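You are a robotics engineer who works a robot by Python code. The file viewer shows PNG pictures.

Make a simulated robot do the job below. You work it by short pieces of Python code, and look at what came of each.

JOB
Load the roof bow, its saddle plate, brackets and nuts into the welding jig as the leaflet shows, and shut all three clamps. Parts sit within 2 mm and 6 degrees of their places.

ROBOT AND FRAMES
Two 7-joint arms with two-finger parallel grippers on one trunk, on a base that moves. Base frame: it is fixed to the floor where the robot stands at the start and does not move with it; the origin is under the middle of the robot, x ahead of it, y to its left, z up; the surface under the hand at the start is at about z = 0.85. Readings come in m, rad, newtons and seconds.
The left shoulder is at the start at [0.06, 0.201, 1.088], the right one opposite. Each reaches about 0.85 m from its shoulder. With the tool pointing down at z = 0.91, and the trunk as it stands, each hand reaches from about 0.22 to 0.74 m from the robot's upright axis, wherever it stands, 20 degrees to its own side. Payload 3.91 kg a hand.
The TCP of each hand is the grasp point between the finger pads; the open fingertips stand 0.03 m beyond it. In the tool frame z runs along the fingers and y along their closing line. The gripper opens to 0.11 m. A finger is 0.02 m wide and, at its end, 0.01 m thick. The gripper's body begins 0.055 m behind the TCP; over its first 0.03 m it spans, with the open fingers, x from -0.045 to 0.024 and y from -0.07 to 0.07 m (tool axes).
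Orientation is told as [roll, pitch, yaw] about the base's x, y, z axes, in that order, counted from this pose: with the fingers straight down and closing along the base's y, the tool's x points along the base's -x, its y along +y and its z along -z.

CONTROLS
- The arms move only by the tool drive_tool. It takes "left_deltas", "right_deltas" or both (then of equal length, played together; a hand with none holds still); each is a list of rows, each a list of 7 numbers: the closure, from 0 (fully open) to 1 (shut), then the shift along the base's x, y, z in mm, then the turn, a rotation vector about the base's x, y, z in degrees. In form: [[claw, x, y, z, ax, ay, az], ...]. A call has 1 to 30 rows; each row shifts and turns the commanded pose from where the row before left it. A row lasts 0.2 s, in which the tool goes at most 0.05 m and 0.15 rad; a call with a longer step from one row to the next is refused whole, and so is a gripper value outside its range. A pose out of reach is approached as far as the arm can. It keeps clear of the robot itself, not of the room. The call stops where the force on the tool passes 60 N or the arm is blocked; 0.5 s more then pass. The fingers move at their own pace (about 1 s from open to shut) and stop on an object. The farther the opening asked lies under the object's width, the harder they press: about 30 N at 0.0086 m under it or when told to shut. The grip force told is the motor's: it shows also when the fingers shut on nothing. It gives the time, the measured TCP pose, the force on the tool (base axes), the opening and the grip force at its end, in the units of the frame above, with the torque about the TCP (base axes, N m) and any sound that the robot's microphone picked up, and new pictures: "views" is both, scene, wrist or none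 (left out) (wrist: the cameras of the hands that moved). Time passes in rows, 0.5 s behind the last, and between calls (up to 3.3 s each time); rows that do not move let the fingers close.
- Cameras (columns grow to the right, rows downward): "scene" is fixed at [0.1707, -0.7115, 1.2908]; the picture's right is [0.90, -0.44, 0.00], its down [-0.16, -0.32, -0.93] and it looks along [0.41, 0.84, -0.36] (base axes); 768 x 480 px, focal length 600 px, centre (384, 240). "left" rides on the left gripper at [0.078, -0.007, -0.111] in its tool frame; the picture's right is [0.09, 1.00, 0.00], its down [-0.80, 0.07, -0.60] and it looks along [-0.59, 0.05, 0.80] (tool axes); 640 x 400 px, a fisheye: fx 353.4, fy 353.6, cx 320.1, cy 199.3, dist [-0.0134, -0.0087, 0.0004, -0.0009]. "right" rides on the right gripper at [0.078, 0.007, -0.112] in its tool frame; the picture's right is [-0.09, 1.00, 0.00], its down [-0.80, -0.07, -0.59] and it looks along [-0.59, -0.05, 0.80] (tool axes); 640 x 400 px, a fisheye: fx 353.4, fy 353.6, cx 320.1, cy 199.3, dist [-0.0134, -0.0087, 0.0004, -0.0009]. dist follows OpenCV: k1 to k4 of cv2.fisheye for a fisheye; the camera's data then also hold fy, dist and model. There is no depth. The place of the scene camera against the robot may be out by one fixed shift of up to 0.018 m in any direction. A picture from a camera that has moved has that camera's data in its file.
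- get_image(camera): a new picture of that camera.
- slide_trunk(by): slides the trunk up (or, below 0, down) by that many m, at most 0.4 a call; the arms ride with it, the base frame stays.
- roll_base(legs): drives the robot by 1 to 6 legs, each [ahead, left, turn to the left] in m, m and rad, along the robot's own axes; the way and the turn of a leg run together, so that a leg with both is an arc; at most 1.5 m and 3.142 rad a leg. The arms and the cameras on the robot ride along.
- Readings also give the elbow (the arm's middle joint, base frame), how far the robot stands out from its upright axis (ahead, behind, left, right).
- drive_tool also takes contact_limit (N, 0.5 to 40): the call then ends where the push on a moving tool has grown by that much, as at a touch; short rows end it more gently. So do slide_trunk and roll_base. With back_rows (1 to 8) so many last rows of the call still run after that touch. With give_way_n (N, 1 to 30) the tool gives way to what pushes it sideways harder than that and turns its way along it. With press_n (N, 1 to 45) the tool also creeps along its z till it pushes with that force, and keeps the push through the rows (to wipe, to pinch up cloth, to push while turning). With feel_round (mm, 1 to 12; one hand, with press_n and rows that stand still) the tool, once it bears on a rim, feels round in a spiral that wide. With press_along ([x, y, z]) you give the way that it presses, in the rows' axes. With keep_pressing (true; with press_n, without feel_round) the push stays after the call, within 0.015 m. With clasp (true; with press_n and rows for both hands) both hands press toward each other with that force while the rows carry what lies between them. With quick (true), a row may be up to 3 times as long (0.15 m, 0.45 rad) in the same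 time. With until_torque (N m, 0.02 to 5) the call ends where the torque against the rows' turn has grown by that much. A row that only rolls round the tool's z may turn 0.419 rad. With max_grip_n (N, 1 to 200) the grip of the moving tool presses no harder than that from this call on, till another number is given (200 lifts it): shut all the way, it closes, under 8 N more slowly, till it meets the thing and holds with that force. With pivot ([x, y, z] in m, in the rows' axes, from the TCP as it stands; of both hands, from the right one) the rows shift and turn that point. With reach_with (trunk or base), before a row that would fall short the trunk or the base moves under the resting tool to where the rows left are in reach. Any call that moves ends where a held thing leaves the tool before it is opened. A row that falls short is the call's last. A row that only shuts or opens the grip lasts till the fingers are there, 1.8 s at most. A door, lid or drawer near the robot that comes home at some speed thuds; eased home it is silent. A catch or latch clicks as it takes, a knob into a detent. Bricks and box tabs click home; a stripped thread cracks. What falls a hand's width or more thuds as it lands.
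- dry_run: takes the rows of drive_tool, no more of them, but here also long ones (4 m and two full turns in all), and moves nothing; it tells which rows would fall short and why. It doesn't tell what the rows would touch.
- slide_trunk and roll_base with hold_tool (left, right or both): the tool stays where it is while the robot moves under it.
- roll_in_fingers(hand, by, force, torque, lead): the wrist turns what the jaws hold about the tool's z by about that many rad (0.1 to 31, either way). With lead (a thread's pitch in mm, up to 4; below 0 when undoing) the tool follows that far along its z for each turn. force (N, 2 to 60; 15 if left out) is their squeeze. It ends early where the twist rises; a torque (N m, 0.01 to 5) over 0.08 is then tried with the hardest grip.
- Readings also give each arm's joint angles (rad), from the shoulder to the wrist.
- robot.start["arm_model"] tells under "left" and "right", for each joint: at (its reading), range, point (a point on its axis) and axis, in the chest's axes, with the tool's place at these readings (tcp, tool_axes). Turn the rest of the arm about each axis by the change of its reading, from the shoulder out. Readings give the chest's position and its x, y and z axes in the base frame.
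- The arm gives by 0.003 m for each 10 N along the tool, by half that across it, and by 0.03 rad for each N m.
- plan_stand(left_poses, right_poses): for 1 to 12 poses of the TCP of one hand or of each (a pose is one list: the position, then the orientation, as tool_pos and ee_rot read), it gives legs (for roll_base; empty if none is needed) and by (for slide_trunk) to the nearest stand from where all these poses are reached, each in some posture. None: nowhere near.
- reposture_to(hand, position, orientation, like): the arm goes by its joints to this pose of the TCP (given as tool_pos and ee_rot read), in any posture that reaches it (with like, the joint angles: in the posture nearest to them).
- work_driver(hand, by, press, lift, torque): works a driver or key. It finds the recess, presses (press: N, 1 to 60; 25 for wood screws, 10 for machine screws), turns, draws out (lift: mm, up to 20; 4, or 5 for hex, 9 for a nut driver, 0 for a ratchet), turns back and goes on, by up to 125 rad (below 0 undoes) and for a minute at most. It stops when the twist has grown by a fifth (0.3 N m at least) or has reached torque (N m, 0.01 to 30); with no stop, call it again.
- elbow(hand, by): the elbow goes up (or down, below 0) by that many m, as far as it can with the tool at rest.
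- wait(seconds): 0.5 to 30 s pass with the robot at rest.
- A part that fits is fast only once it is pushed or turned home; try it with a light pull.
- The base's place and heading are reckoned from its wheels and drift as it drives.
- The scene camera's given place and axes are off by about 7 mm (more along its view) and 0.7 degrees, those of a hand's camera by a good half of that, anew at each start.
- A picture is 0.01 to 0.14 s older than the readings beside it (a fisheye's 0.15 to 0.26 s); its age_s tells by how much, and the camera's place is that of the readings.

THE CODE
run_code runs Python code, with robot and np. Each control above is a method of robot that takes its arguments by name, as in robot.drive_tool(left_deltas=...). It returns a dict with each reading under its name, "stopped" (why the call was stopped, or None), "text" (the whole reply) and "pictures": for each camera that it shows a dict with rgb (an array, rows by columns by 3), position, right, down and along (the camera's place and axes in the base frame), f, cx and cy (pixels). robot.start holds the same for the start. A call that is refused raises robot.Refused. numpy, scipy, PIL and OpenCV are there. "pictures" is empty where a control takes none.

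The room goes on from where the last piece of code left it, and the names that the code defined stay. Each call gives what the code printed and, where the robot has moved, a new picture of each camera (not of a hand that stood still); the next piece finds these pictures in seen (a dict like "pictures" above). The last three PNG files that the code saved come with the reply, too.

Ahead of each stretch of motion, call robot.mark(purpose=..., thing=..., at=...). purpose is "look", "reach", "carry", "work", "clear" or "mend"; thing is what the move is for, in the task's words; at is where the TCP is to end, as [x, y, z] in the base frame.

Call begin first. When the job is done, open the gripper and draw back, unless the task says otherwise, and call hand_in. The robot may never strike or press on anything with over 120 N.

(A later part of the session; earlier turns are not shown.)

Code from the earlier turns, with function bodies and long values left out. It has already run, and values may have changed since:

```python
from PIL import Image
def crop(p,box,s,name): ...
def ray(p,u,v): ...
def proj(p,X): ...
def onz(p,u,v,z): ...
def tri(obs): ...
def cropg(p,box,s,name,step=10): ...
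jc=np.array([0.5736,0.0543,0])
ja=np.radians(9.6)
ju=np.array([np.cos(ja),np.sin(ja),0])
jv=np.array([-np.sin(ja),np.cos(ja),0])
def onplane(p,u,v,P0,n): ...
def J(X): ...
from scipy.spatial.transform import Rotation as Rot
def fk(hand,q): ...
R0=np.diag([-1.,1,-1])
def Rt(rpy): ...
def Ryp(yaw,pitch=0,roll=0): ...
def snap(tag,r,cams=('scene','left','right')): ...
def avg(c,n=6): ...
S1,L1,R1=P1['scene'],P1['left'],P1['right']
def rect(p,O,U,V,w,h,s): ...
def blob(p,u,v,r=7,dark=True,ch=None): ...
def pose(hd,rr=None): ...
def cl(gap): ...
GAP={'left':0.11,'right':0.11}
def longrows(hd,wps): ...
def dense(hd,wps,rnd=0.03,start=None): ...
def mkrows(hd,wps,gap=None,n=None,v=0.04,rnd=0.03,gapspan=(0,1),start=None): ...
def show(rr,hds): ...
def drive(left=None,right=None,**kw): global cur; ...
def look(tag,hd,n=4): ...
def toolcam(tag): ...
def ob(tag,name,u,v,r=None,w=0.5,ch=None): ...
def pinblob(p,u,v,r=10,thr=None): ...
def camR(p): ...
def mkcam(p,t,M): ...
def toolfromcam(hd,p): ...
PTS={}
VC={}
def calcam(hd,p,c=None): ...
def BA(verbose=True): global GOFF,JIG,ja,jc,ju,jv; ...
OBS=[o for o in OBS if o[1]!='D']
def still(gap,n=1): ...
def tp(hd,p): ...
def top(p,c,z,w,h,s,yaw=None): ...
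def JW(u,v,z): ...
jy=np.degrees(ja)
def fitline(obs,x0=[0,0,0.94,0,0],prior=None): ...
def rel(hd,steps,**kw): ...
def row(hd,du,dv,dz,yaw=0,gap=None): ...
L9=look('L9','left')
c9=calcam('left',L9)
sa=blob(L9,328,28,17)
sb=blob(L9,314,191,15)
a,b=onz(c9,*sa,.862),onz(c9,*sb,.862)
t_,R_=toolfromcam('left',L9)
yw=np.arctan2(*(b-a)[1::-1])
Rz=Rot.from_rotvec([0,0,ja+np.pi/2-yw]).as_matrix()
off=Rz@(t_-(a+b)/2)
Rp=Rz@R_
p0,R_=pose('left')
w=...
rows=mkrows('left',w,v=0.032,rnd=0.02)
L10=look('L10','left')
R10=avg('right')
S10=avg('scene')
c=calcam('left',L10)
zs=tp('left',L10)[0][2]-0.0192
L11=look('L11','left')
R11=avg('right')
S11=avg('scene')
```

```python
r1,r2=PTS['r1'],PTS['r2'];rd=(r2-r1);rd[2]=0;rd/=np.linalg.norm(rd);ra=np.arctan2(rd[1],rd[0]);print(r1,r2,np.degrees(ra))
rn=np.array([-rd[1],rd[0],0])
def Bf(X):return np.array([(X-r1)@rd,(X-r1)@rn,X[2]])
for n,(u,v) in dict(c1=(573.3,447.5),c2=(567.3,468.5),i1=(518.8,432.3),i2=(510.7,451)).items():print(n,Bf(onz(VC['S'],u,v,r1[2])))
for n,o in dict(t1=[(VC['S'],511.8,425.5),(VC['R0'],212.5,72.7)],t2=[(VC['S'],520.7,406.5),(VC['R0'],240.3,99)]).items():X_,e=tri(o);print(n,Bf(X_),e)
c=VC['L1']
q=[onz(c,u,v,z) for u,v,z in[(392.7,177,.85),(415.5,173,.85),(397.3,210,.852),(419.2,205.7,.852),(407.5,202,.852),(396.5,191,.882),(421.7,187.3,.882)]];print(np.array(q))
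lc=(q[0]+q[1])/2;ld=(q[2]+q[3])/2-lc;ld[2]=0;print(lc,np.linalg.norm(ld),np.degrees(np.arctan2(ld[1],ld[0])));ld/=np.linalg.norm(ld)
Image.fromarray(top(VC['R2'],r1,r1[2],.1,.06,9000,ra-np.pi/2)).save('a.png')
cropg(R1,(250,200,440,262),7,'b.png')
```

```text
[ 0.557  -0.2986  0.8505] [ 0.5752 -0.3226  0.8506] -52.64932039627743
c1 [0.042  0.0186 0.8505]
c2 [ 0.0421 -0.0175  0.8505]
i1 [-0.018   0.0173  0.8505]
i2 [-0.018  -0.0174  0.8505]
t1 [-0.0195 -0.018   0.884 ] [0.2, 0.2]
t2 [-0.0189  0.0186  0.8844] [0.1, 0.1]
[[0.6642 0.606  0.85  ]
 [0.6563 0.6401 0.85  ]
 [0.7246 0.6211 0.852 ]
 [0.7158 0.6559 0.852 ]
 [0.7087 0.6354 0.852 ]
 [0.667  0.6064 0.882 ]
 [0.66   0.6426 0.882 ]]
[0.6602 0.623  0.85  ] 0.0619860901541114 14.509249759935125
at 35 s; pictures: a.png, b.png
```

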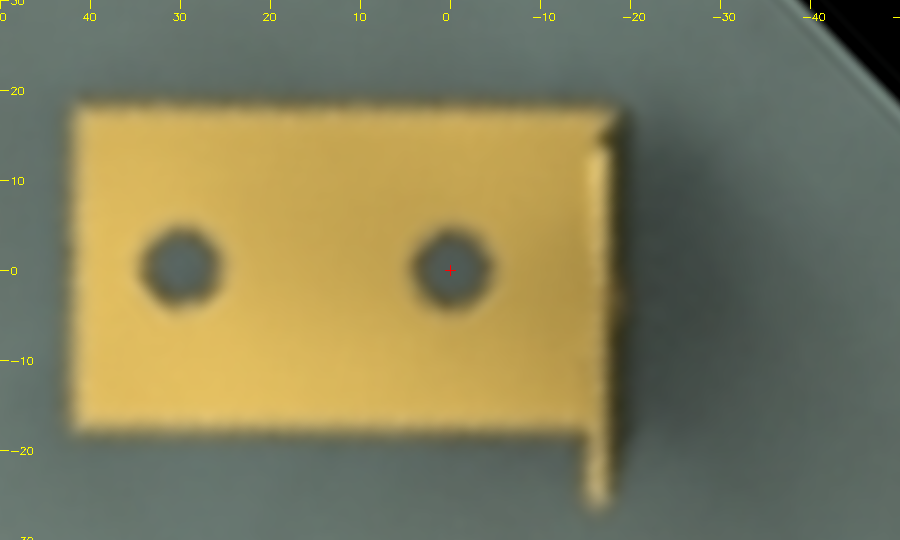

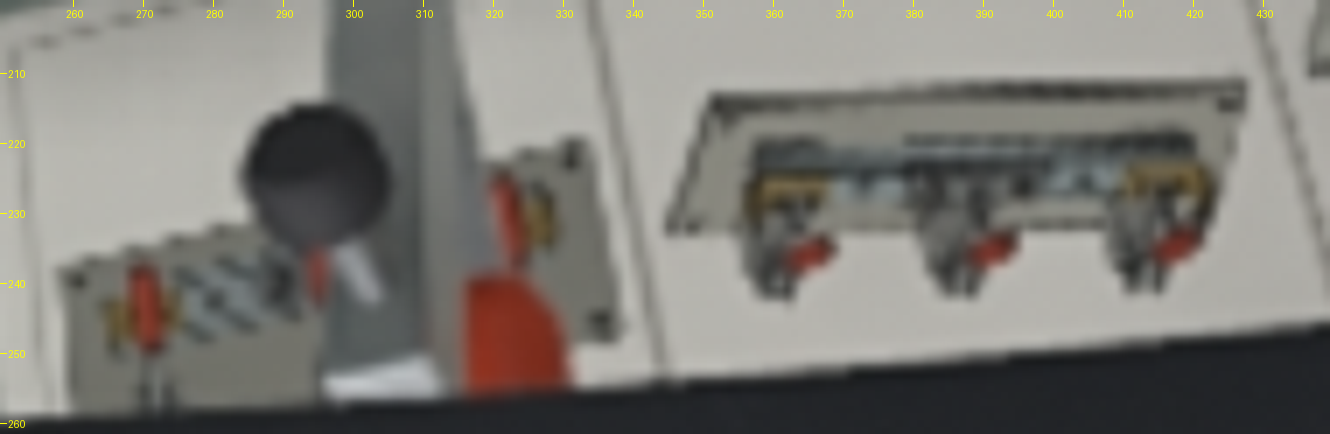

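```python
def tcp_for(c,Rr,d): return np.array(c)-Rr[:,2]*d
RL=Ryp(104.5,-5);RR=Ryp(-142.6,-5)
ul=lc+ld*.001;ul[2]=.875;ur=r1-rd*.019;ur[2]=.875
gl=tcp_for(ul,RL,.021);gr=tcp_for(ur,RR,.021);up=np.array([0,0,1.])
wl=[(JW(0,0.036,0.968),Ryp(jy+90,12)),(JW(-0.045,0.05,0.985),Ryp(jy+90,12)),(JW(-0.04,0.25,0.99),Ryp(jy+92,5)),(gl+up*.07-jv*.02,RL),(gl+up*.032,RL)]
wr=[(gr+up*.07,RR),(gr+up*.032,RR)]
print(robot.dry_run(right_deltas=longrows('right',wr+[(gr,RR),(gr+up*.09,RR),(JW(-.03,-.25,.99),Ryp(jy,-5)),(JW(0,-.179,.95),Ryp(jy,-5))]))['text'])
print(robot.dry_run(left_deltas=longrows('left',wl+[(gl,RL),(gl+up*.09,RL),(JW(-.03,.25,.99),Ryp(jy,-5)),(JW(0,.179,.95),Ryp(jy,-5))]))['text'])
robot.mark(purpose='clear',thing='saddle plate',at=list(wl[0][0]))
drive(still(0.054),views='none')
robot.mark(purpose='reach',thing='brackets',at=list(gl+up*.032))
lr=mkrows('left',wl,gap=0.026,v=0.038,rnd=0.025,gapspan=(.3,.6));rr_=mkrows('right',wr,gap=0.026,n=len(lr),gapspan=(.1,.8));print(len(lr),np.abs(np.array(rr_))[:,4:].max())
if np.abs(np.array(rr_))[:,4:].max()>8.4:
    n=int(len(lr)*np.abs(np.array(rr_))[:,4:].max()/8.2)+1
    lr=mkrows('left',wl,gap=0.026,n=n,rnd=0.025,gapspan=(.3,.6));rr_=mkrows('right',wr,gap=0.026,n=n,gapspan=(.1,.8))
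drive(lr,rr_)
L12=look('L12','left');R12=look('R12','right');print(tp('left',L12),gl,tp('right',R12),gr)
```

```text
every row is in reach
every row is in reach
t 37.0 stopped: None ["left joints allow a turn about the tool's z of: [5.934, -1.222]"]
left [0.5729, 0.0843, 0.9277] [-0.06 11.86 99.06] F [0.2, -0.2, 0.4] T [0.02, 0.01, -0.03] gap 0.054 0.1 q [-0.635, 0.995, -0.246, 1.408, 0.075, 0.78, 2.243]
chest [0.0727, 0.1921, 1.0882] [0.0699, 0.1926, -0.078]
20 8.001734971629174
t 42.2 stopped: None ["left joints allow a turn about the tool's z of: [4.887, -1.92]", "right joints allow a turn about the tool's z of: [1.571, -5.411]"]
left [0.6637, 0.6222, 0.9264] [ -0.06  -4.98 104.51] F [-0.4, 0.7, 0.0] T [-0.01, 0.03, -0.03] gap 0.0256 0.0 q [0.195, 0.881, -0.473, 1.044, -0.04, 1.091, 1.447]
right [0.5477, -0.282, 0.9277] [   0.17   -5.39 -142.49] F [-0.1, -0.3, -0.1] T [0.02, 0.02, 0.04] gap 0.0262 0.2 q [0.044, 0.792, -0.607, 1.302, 0.024, 1.011, 1.939]
chest [0.0725, 0.1943, 1.0879] [0.0699, 0.1926, -0.078]
(array([0.6628, 0.6232, 0.926 ]), array([ -0.0941,  -5.1052, 104.5558])) [0.6617 0.6215 0.8959] (array([ 0.5495, -0.2807,  0.9272]), array([   0.1389,   -5.3804, -142.5455])) [ 0.5469 -0.2824  0.8959]
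at 42 s; pictures: scene, right, left
```

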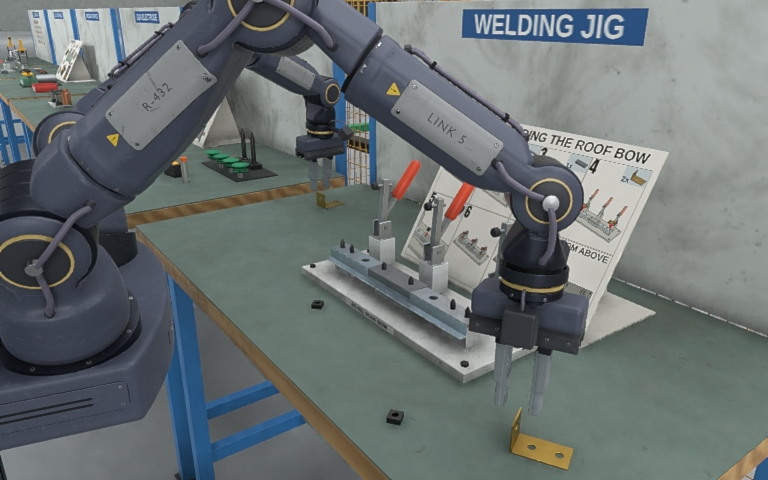

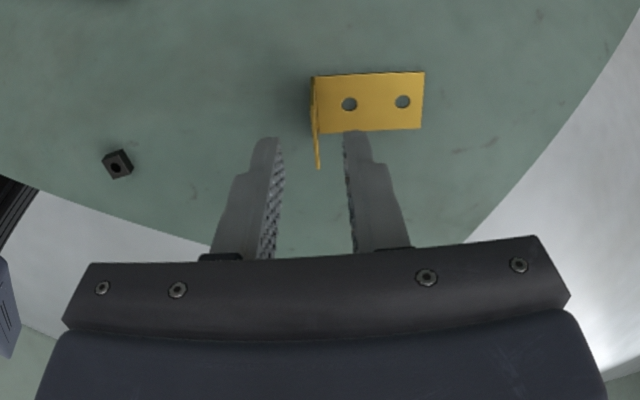

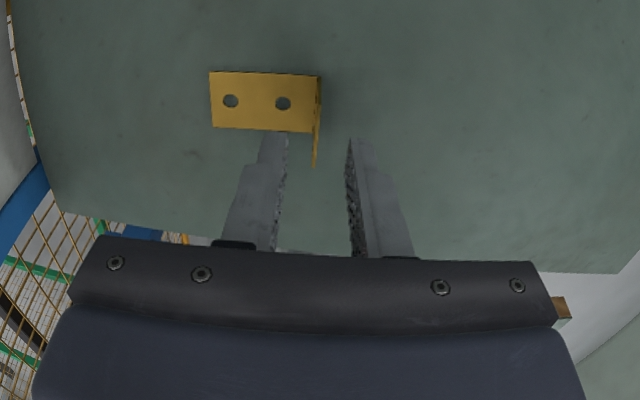

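```python
def yel(p):
    q=dict(p);im=p['rgb'].astype(float);g=im[...,0]-im[...,2];q['rgb']=np.stack([g]*3,-1);return q
ob('R12','r1',*blob(yel(R12),349,104,13));ob('R12','r2',*blob(yel(R12),402,101,13));ob('R12','nR',115,167,w=.8)
ob('L10','nL',438.5,222,w=1);OBS.pop()
l1=blob(yel(L12),283,103,13);l2=blob(yel(L12),230,100,13)
BA(True)
cL=calcam('left',L12);cR=calcam('right',R12)
for hd,c,p,hs in(('left',cL,L12,(l1,l2)),('right',cR,R12,(OBS[-3][2:4],OBS[-2][2:4]))):
    a,b=[onz(c,*h_,.851) for h_ in hs];d=(b-a)/np.linalg.norm(b-a);u_=a-d*.019;u_[2]=.875
    t_,R_=toolfromcam(hd,p);print(hd,a,b,np.linalg.norm(b-a),np.degrees(np.arctan2(d[1],d[0])),'move',tcp_for(u_,R_,.021)-t_)
cropg(R12,(85,130,155,200),10,'a.png');cropg(R12,(230,60,440,200),6,'b.png')
```

```text
rms 0.5428087261221938 base [ 0.0002  0.0019 -0.0002] gapoff 0.001886788268917564
left [ 1.6056 -0.8408  1.7345] [-0.2113  0.0007 -0.0059]
right [ 2.3137 -0.5959  4.2674] [-0.1944  0.3474  0.131 ]
scene [-0.7607 -8.5222  2.2797] [0.1066 0.3778 0.018 ]
jig [0.5771 0.0584 0.9098] 9.46737212565745 [0.0003 0.0003 0.0009 0.0014] bow [0.5724 0.5114 0.8678] 4.462861548360233 [0.0003 0.0003 0.0009 0.0015]
{'A': array([ 0.5709, -0.1457,  0.8648]), 'B': array([ 0.6962, -0.1255,  0.8641]), 'C': array([0.5045, 0.2493, 0.8653]), 'nL': array([0.467 , 0.124 , 0.8557]), 'nR': array([ 0.446 , -0.1882,  0.8556]), 'r1': array([ 0.5582, -0.299 ,  0.8496]), 'r2': array([ 0.5765, -0.323 ,  0.8499]), 's1': array([0.7846, 0.4556, 0.861 ]), 's2': array([0.7694, 0.5242, 0.8638])}
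[('R2', 'B', array([ 0.3, -1.3]))]
ft [ 0.6 -0.1 -0.5  0.6  0.8 -0.6  0.3 -0.1  0.4 -0.5 -0.3  0.1  0.9 -0.3
 -0.1  0.3  0.3 -0.7 -0.7  0.5  0.5 -1.   0.7  0.1]
left [0.6818 0.6291 0.851 ] [0.7107 0.6366 0.851 ] 0.0298175450951175 14.547502611825847 move [ 0.0011 -0.0007 -0.0301]
right [ 0.5589 -0.2987  0.851 ] [ 0.577  -0.3227  0.851 ] 0.03006079852037241 -52.84227952843011 move [-0.0005 -0.0017 -0.0313]
at 42 s; pictures: a.png, b.png
```

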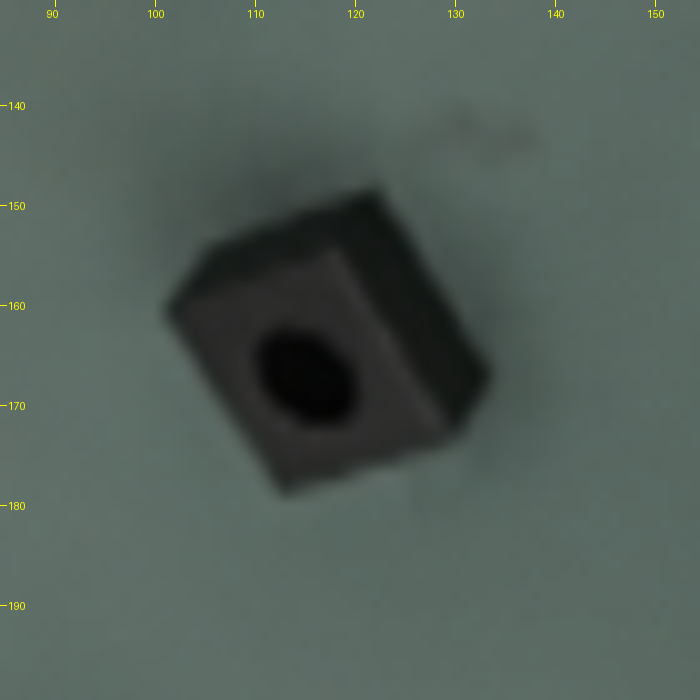

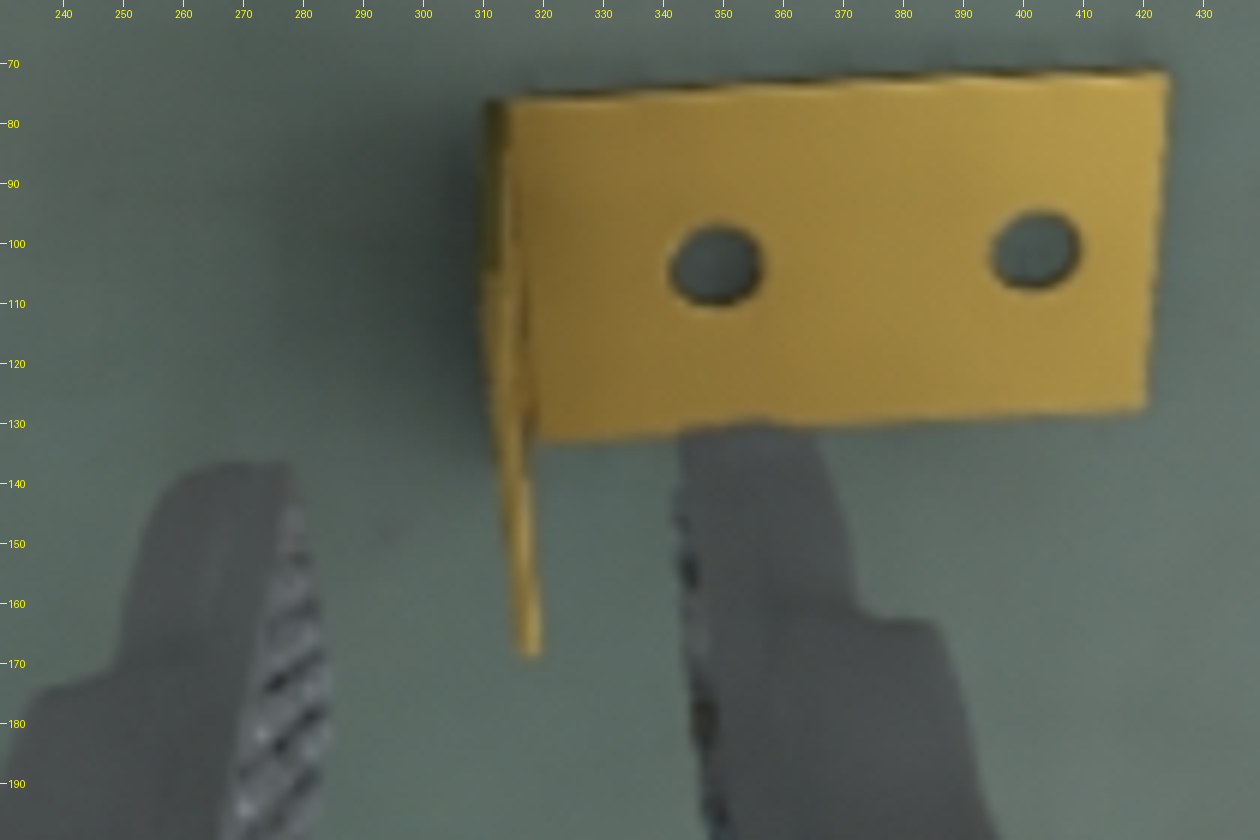

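```python
def line(hd,d,n=3,rot=(0,0,0),gap=None):
    f=np.array({1:[1],2:[.55,.45],3:[.35,.42,.23],4:[.25,.32,.28,.15]}[n])
    return [[cl(GAP[hd] if gap is None else gap)]+[float(x*k) for x in d]+[float(x*k) for x in rot] for k in f]
robot.mark(purpose='reach',thing='brackets',at=[0.664,0.6225,0.896])
drive(line('left',(1,-.5,-30))+still(.026)+still(0),line('right',(-.3,-1.5,-31),rot=(0,0,-.3))+still(.026)+still(0))
L13=look('L13','left');R13=look('R13','right');print(tp('left',L13),tp('right',R13))
```

```text
t 44.0 stopped: None ["left joints allow a turn about the tool's z of: [4.887, -1.92]", "right joints allow a turn about the tool's z of: [1.571, -5.585]"]
left [0.6643, 0.6214, 0.8958] [  0.06  -4.98 104.51] F [0.4, 0.5, 0.7] T [0.02, -0.01, 0.0] gap 0.0017 29.7 q [0.216, 0.932, -0.466, 1.045, -0.03, 1.035, 1.449]
right [0.5457, -0.283, 0.897] [   0.06   -5.56 -143.07] F [0.2, -0.5, -0.1] T [0.01, 0.01, 0.0] gap 0.0018 30.2 q [0.075, 0.845, -0.597, 1.311, 0.042, 0.949, 1.937]
chest [0.0725, 0.1943, 1.0879] [0.0699, 0.1926, -0.078]
(array([0.6641, 0.621 , 0.8958]), array([ -0.0207,  -5.0742, 104.7014])) (array([ 0.5461, -0.2829,  0.8966]), array([  -0.0594,   -5.565 , -143.0646]))
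at 44 s; pictures: scene, right, left
```

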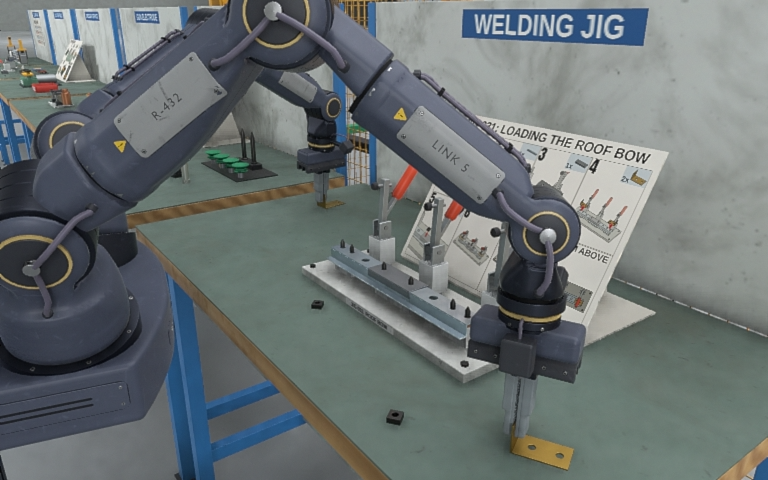

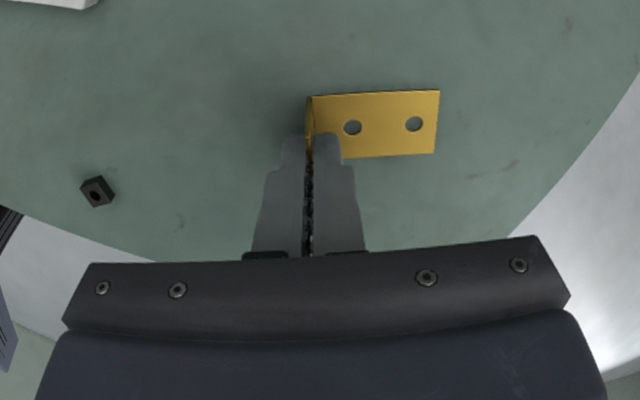

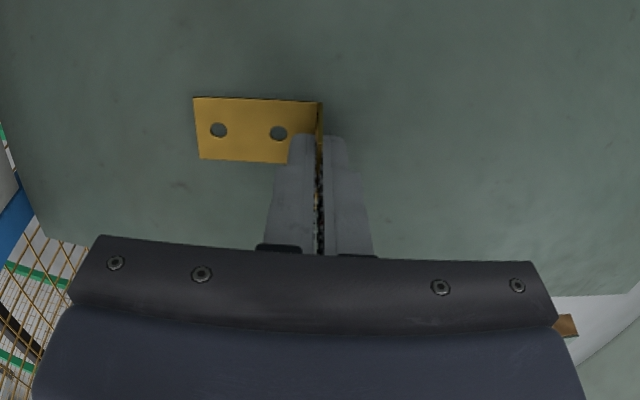

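```python
HP={'left':[blob(yel(L13),278,133,13),blob(yel(L13),218,130,14)],'right':[blob(yel(R13),352,127,13),blob(yel(R13),414,123,14)]};print(HP)
HT={};TG={}
for hd,p,s in(('left',L13,1),('right',R13,-1)):
    c=calcam(hd,p);a,b=[onz(c,*h_,.851) for h_ in HP[hd]];t_,R_=toolfromcam(hd,p)
    HT[hd]=[R_.T@(a-t_),R_.T@(b-t_)];d=b-a
    Rz=Rot.from_rotvec([0,0,ja-s*np.pi/2-np.arctan2(d[1],d[0])]).as_matrix();Rp=Rz@R_
    TG[hd]=(JW(0,s*.145,.9075)-Rp@(HT[hd][0]+HT[hd][1])/2,Rp);print(hd,HT[hd],np.linalg.norm(d),J(TG[hd][0]),np.degrees(Rot.from_matrix(Rp@R0).as_euler('xyz')))
robot.mark(purpose='carry',thing='brackets',at=list(TG['left'][0]))
pl,Rl=pose('left');pr,Rr=pose('right')
wl=[(pl+up*.04,Rl),(TG['left'][0]+jv*.13+up*.04,Ryp(25,-5)),(TG['left'][0]+jv*.055+up*.026,TG['left'][1])]
wr=[(pr+up*.03,Rr),(TG['right'][0]-jv*.11-ju*.04+up*.025,Ryp(-80,-5.5)),(TG['right'][0]-jv*.055+up*.026,TG['right'][1])]
lr=mkrows('left',wl,n=22);rr_=mkrows('right',wr,n=22);print(np.abs(np.array(rr_)).max(0),np.abs(np.array(lr)).max(0))
drive(lr,rr_)
L14=look('L14','left');R14=look('R14','right');print(tp('left',L14),tp('right',R14))
cropg(L14,(70,60,340,190),5,'a.png');cropg(R14,(290,50,560,180),5,'b.png')
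```

```text
{'left': [(278.24, 132.76), (218.2, 129.5)], 'right': [(352.01, 126.75), (413.29, 123.25)]}
left [array([ 0.0017, -0.0189,  0.0449]), array([ 0.0018, -0.049 ,  0.0449])] 0.030102386089137383 [-0.0023  0.179   0.9523] [-0.0207 -5.0742  9.579 ]
right [array([0.0039, 0.019 , 0.0454]), array([0.0039, 0.049 , 0.0454])] 0.029961626927323418 [-0.0006 -0.1789  0.9531] [-0.0594 -5.565   9.3024]
[ 1.      4.8496  6.2074 17.0039  0.0098  0.0042  7.8758] [ 1.      8.9816 24.4175 18.9103  0.0008  0.0255  5.0905]
t 49.5 stopped: None ["left joints allow a turn about the tool's z of: [4.189, -3.491]", "right joints allow a turn about the tool's z of: [4.014, -2.967]"]
left [0.5333, 0.2883, 0.9771] [-0.06 -4.93  9.74] F [-0.1, 0.1, -1.1] T [0.02, 0.01, 0.02] gap 0.0017 30.1 q [-0.372, 0.545, -0.136, 1.838, -0.429, 0.819, 0.791]
right [0.6152, -0.172, 0.9801] [-0.11 -4.98  9.57] F [-0.4, 0.3, -0.4] T [-0.01, -0.01, 0.01] gap 0.0018 30.2 q [0.188, 0.688, 0.038, 1.3, -0.391, 1.044, -0.243]
chest [0.0726, 0.1924, 1.0869] [0.0699, 0.1926, -0.078]
(array([0.5338, 0.2883, 0.9774]), array([-0.1349, -5.0292,  9.8283])) (array([ 0.615 , -0.1716,  0.9802]), array([-0.0924, -4.9715,  9.5721]))
at 49 s; pictures: scene, right, left, a.png, b.png
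```

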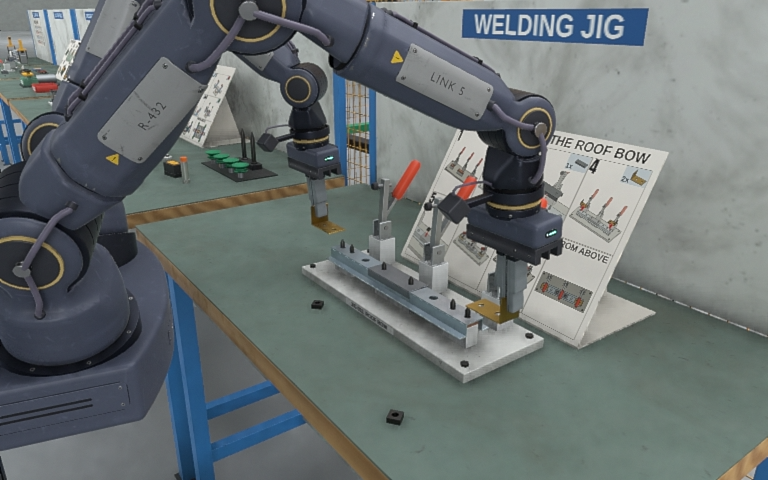

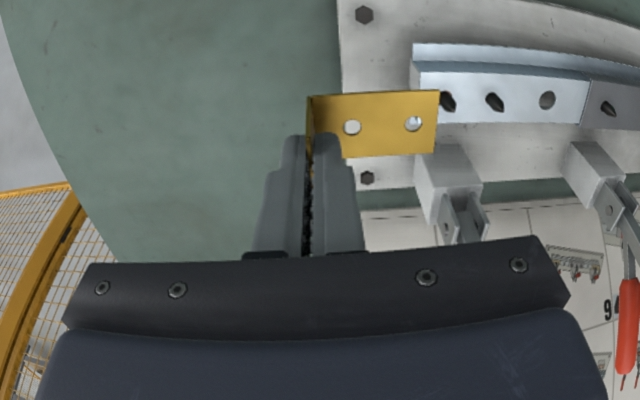

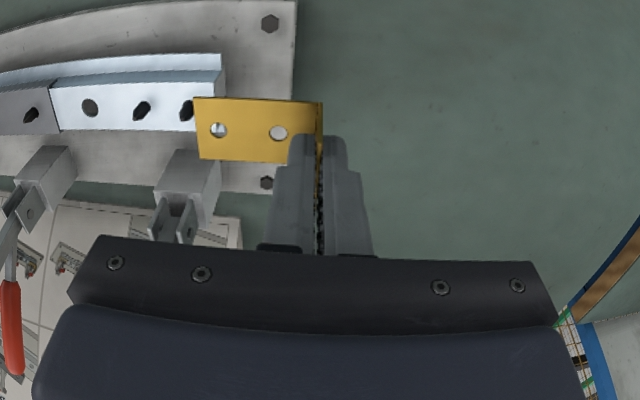

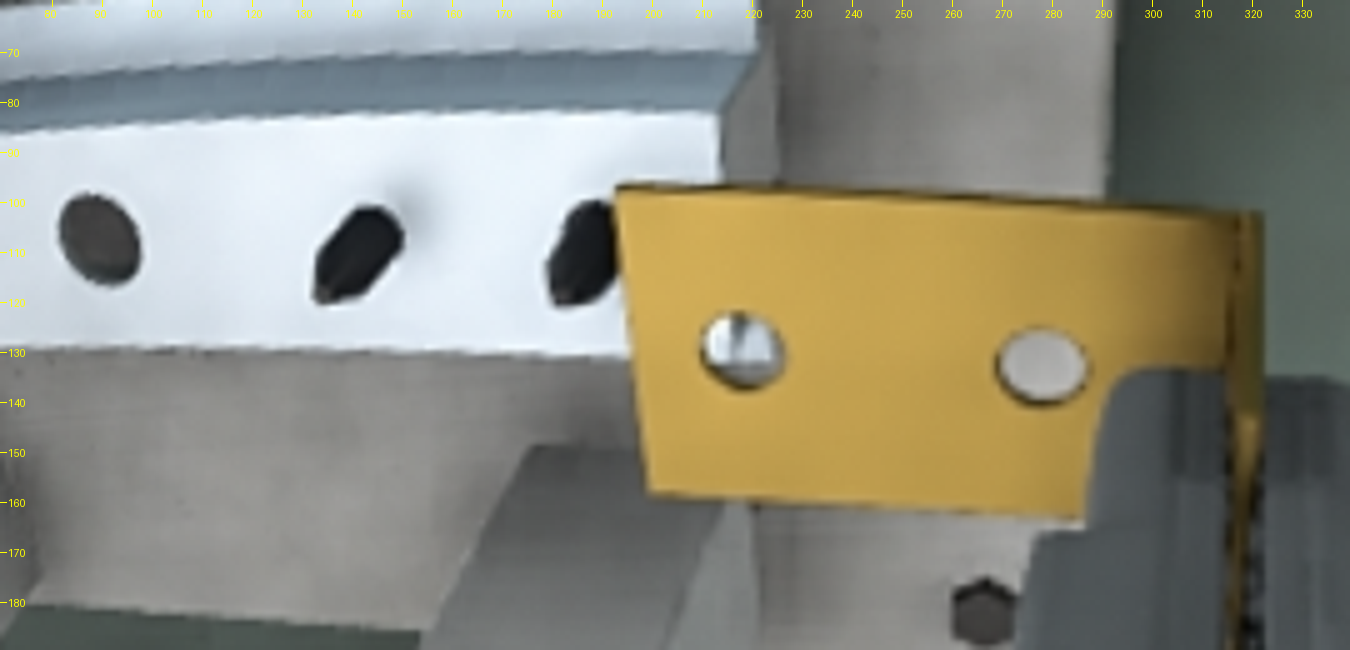

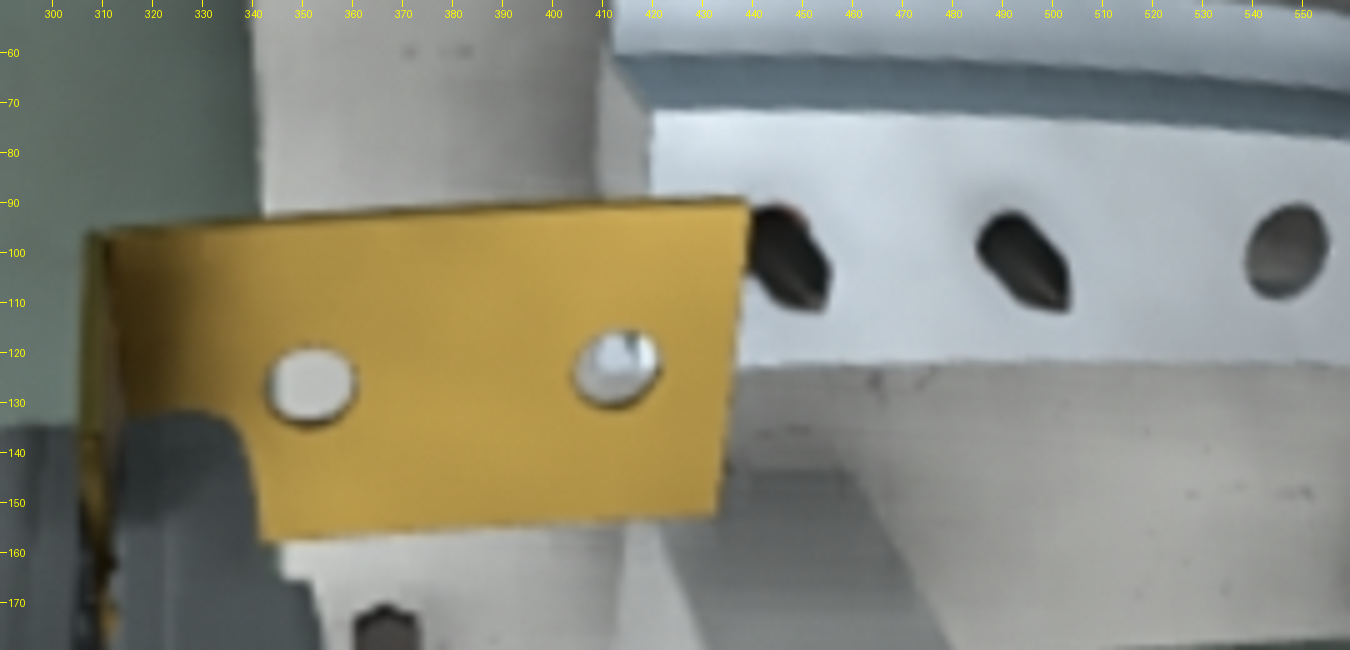

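```python
MV={}
for hd,p,tips in(('left',L14,[(182,118.5),(134.4,118.2)]),('right',R14,[(452.3,109.6),(501.3,110)])):
    c=calcam(hd,p);t_,R_=toolfromcam(hd,p)
    T_=[J(onz(c,*x,.9205)) for x in tips];H_=[J(t_+R_@x) for x in HT[hd]]
    print(hd,T_,H_,np.mean(T_,0)-np.mean(H_,0))
print(J(onz(calcam('left',L14),89.5,107.4,.9045)),J(onz(calcam('right',R14),547,99.8,.9045)))
cropg(L14,(0,130,260,400),4,'a.png');cropg(R14,(400,130,640,400),4,'b.png')
```

```text
left [array([-0.0011,  0.161 ,  0.9205]), array([-0.0008,  0.1311,  0.9205])] [array([-0.0026,  0.2149,  0.9326]), array([-0.0024,  0.1848,  0.9326])] [ 0.0016 -0.0538 -0.0121]
right [array([ 0.    , -0.159 ,  0.9205]), array([ 0.0004, -0.1288,  0.9205])] [array([-0.0003, -0.2141,  0.9346]), array([-0.0005, -0.1842,  0.9346])] [ 0.0006  0.0553 -0.0141]
[0.0002 0.0877 0.9045] [ 0.0007 -0.0856  0.9045]
at 49 s; pictures: a.png, b.png
```

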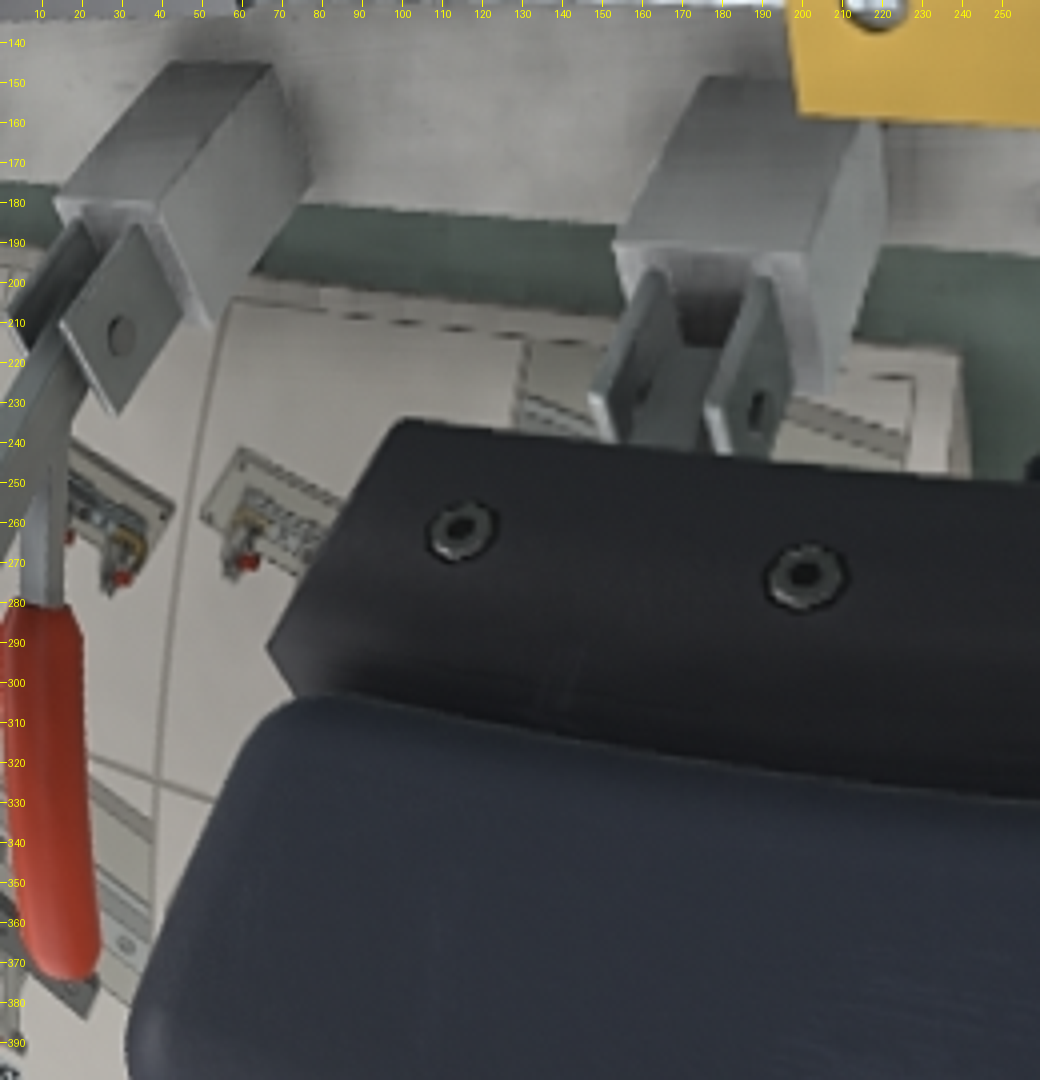

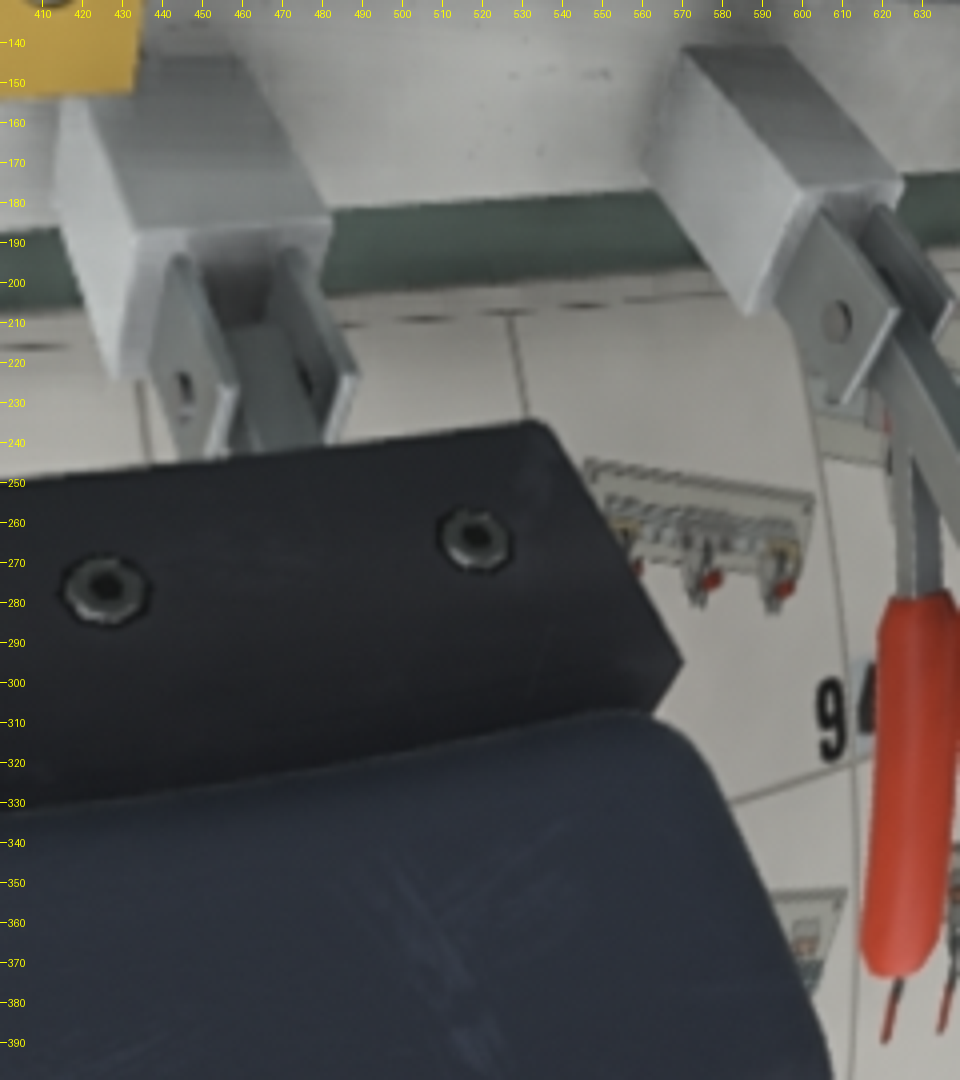

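```python
drive(rel('left',[(2,-54.1,-3),(2,-54.1,-7)],n=5,rnd=.004),rel('right',[(.6,55.3,-4),(.6,55.3,-9)],n=5,rnd=.004))
L15=look('L15','left');R15=look('R15','right');S15=avg('scene')
for hd,p in(('left',L15),('right',R15)):
    t_,R_=toolfromcam(hd,p);print(hd,[J(t_+R_@x) for x in HT[hd]])
cropg(L15,(70,60,340,190),5,'a.png');cropg(R15,(290,50,560,180),5,'b.png');cropg(S15,(300,200,520,340),6,'c.png')
```

```text
t 50.9 stopped: None ["left joints allow a turn about the tool's z of: [4.363, -3.316]", "right joints allow a turn about the tool's z of: [4.014, -3.142]"]
left [0.5439, 0.2366, 0.9711] [-0.06 -4.93  9.74] F [-0.4, -0.2, -0.1] T [0.03, 0.04, 0.02] gap 0.0017 30.0 q [-0.45, 0.653, -0.119, 1.744, -0.414, 0.84, 0.878]
right [0.6063, -0.1184, 0.9708] [-0.11 -4.98  9.57] F [0.8, -0.3, -0.3] T [-0.02, -0.01, -0.05] gap 0.0018 29.9 q [0.093, 0.674, 0.026, 1.424, -0.414, 0.969, -0.112]
chest [0.0727, 0.1923, 1.0869] [0.0699, 0.1926, -0.078]
left [array([-0.0023,  0.1623,  0.9259]), array([-0.0022,  0.1322,  0.926 ])]
right [array([ 0.0001, -0.1586,  0.9245]), array([-0.0001, -0.1287,  0.9245])]
at 51 s; pictures: scene, right, left, a.png, b.png, c.png
```

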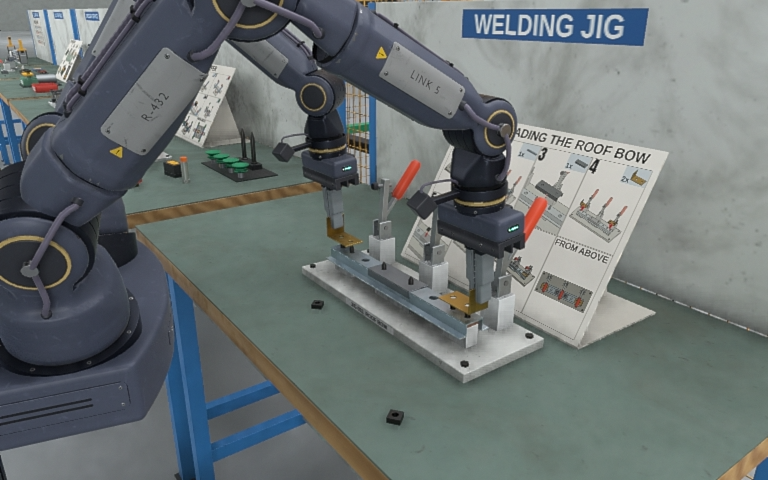

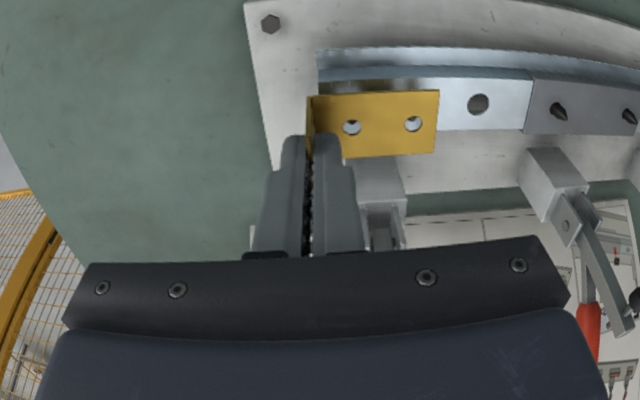

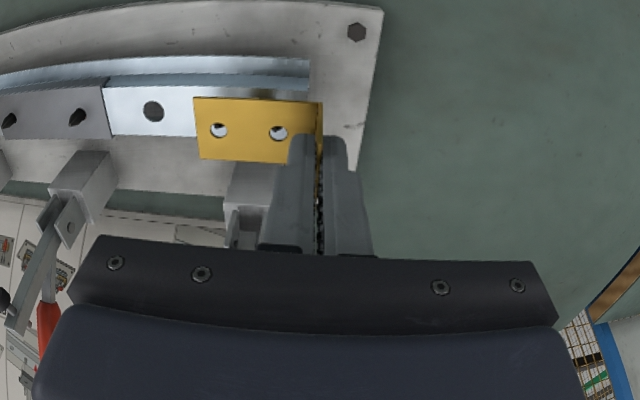

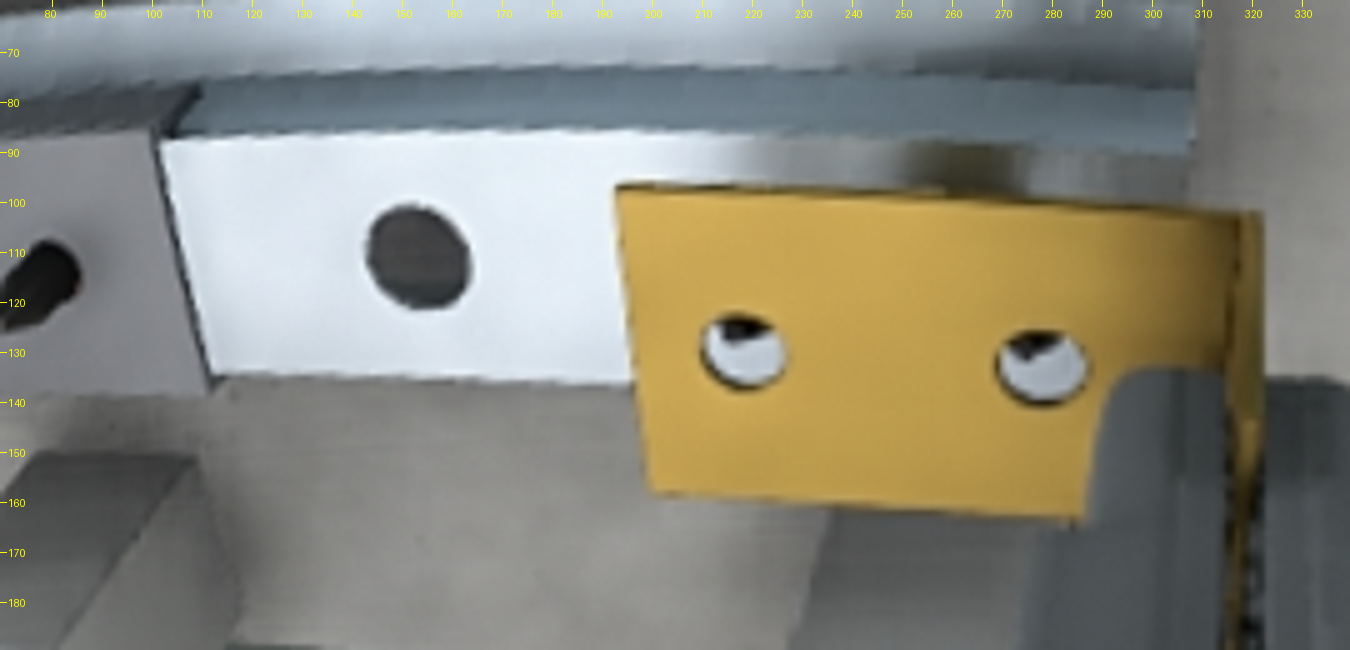

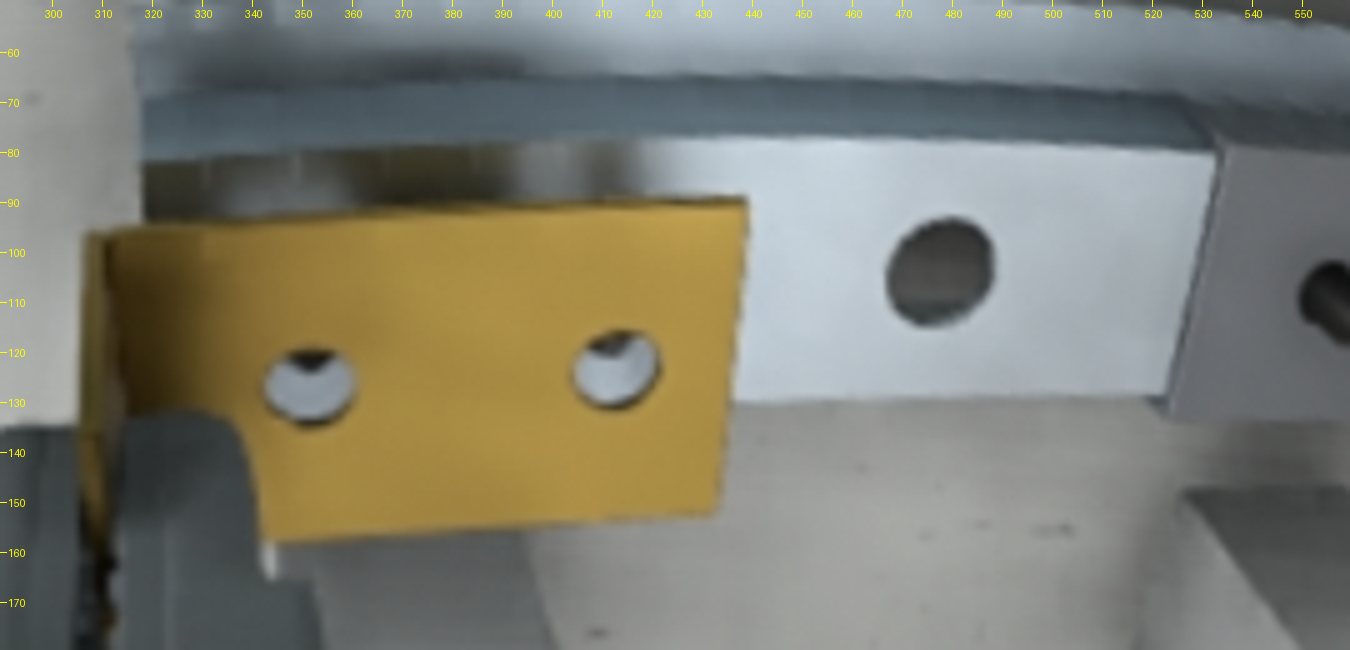

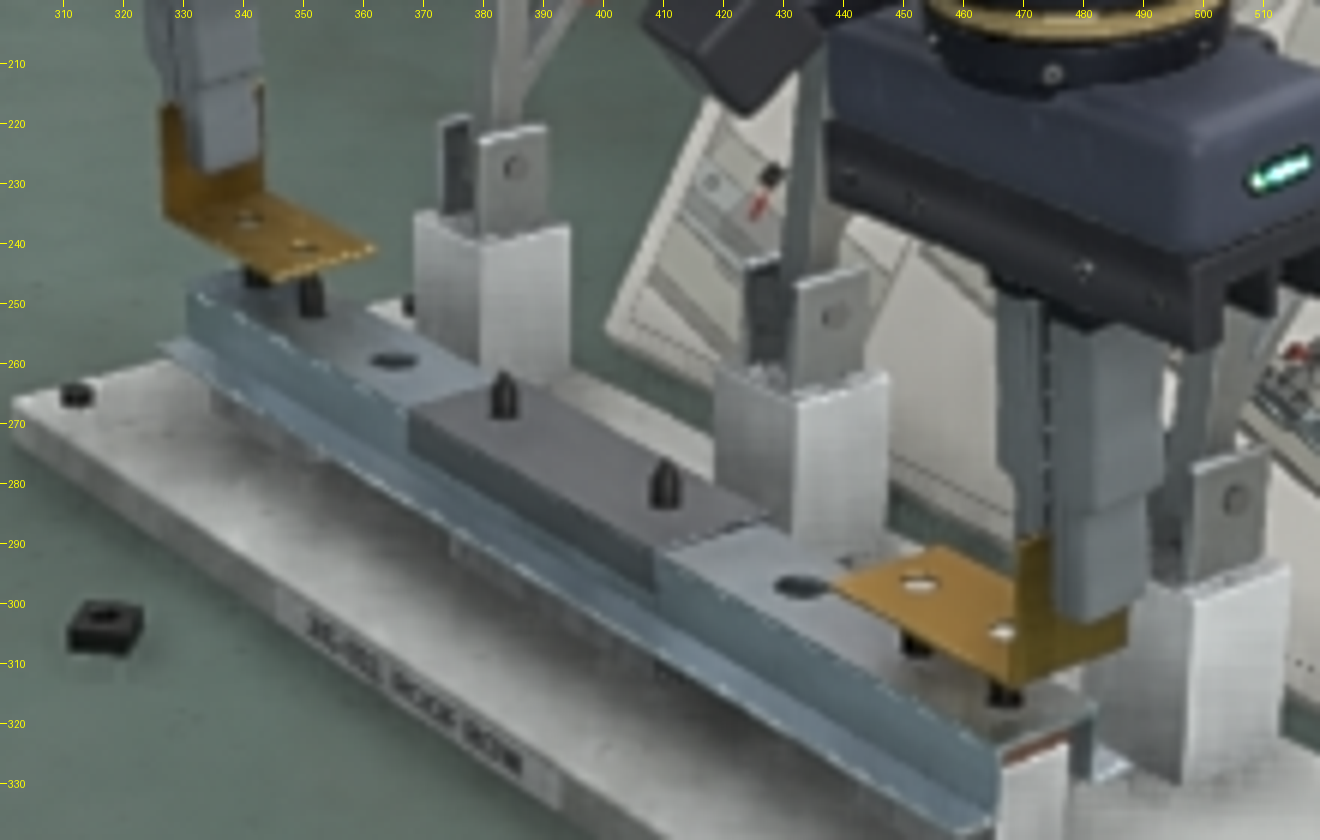

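```python
for hd,p,tips in(('left',L15,[(275,129.8),(215.7,125.8)]),('right',R15,[(351.8,121.8),(412.8,119.3)])):
    c=calcam(hd,p);t_,R_=toolfromcam(hd,p)
    T_=[J(onz(c,*x,.9205)) for x in tips];H_=[J(t_+R_@x) for x in HT[hd]]
    MV[hd]=(np.mean(T_,0)-np.mean(H_,0))*1000;print(hd,T_,MV[hd])
assert all(np.abs(MV[h_][:2]).max()<2.5 for h_ in MV)
drive([row('left',MV['left'][0],MV['left'][1],-1.5)]+[row('left',0,0,-3.2)]*5+[row('left',0,0,-2)],
      [row('right',MV['right'][0],MV['right'][1],-1)]+[row('right',0,0,-3.1)]*5+[row('right',0,0,-2)],contact_limit=7)
L16=look('L16','left');R16=look('R16','right');S16=avg('scene')
for hd,p in(('left',L16),('right',R16)):
    t_,R_=toolfromcam(hd,p);print(hd,[J(t_+R_@x) for x in HT[hd]])
cropg(L16,(70,60,340,190),5,'a.png');cropg(R16,(290,50,560,180),5,'b.png');cropg(S16,(300,200,520,340),6,'c.png')
```

```text
left [array([-0.0006,  0.1602,  0.9205]), array([-0.001 ,  0.1294,  0.9205])] [ 1.4131 -2.4977 -5.4163]
right [array([-0.0004, -0.1583,  0.9205]), array([-0.    , -0.1279,  0.9205])] [-0.1982  0.4904 -4.0305]
t 53.3 stopped: stopped in row 7 (right hand): the force on the tool changed by as much as was asked; the commanded pose now lies on the row's line, as far along as the tool got ["left joints allow a turn about the tool's z of: [4.363, -3.316]", "right joints allow a turn about the tool's z of: [4.014, -3.142]", "stopped in row 7 (right hand): the force on the tool changed by as much as was asked; the commanded pose now lies on the row's line, as far along as the tool got"]
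left [0.5465, 0.2331, 0.9529] [ 0.06 -4.93  9.63] F [-2.9, 0.8, 2.3] T [-0.05, 0.14, -0.07] gap 0.0017 30.1 q [-0.445, 0.695, -0.126, 1.745, -0.421, 0.796, 0.887]
right [0.606, -0.1196, 0.9539] [-0.11 -5.1   9.57] F [0.5, -2.8, -0.4] T [-0.09, -0.03, 0.02] gap 0.0018 29.8 q [0.099, 0.696, 0.019, 1.438, -0.421, 0.929, -0.105]
chest [0.0725, 0.1922, 1.0868] [0.0699, 0.1926, -0.078]
left [array([0.0003, 0.1589, 0.908 ]), array([0.0003, 0.1288, 0.908 ])]
right [array([-0.0001, -0.159 ,  0.9074]), array([-0.0003, -0.1291,  0.9074])]
at 53 s; pictures: scene, right, left, a.png, b.png, c.png
```

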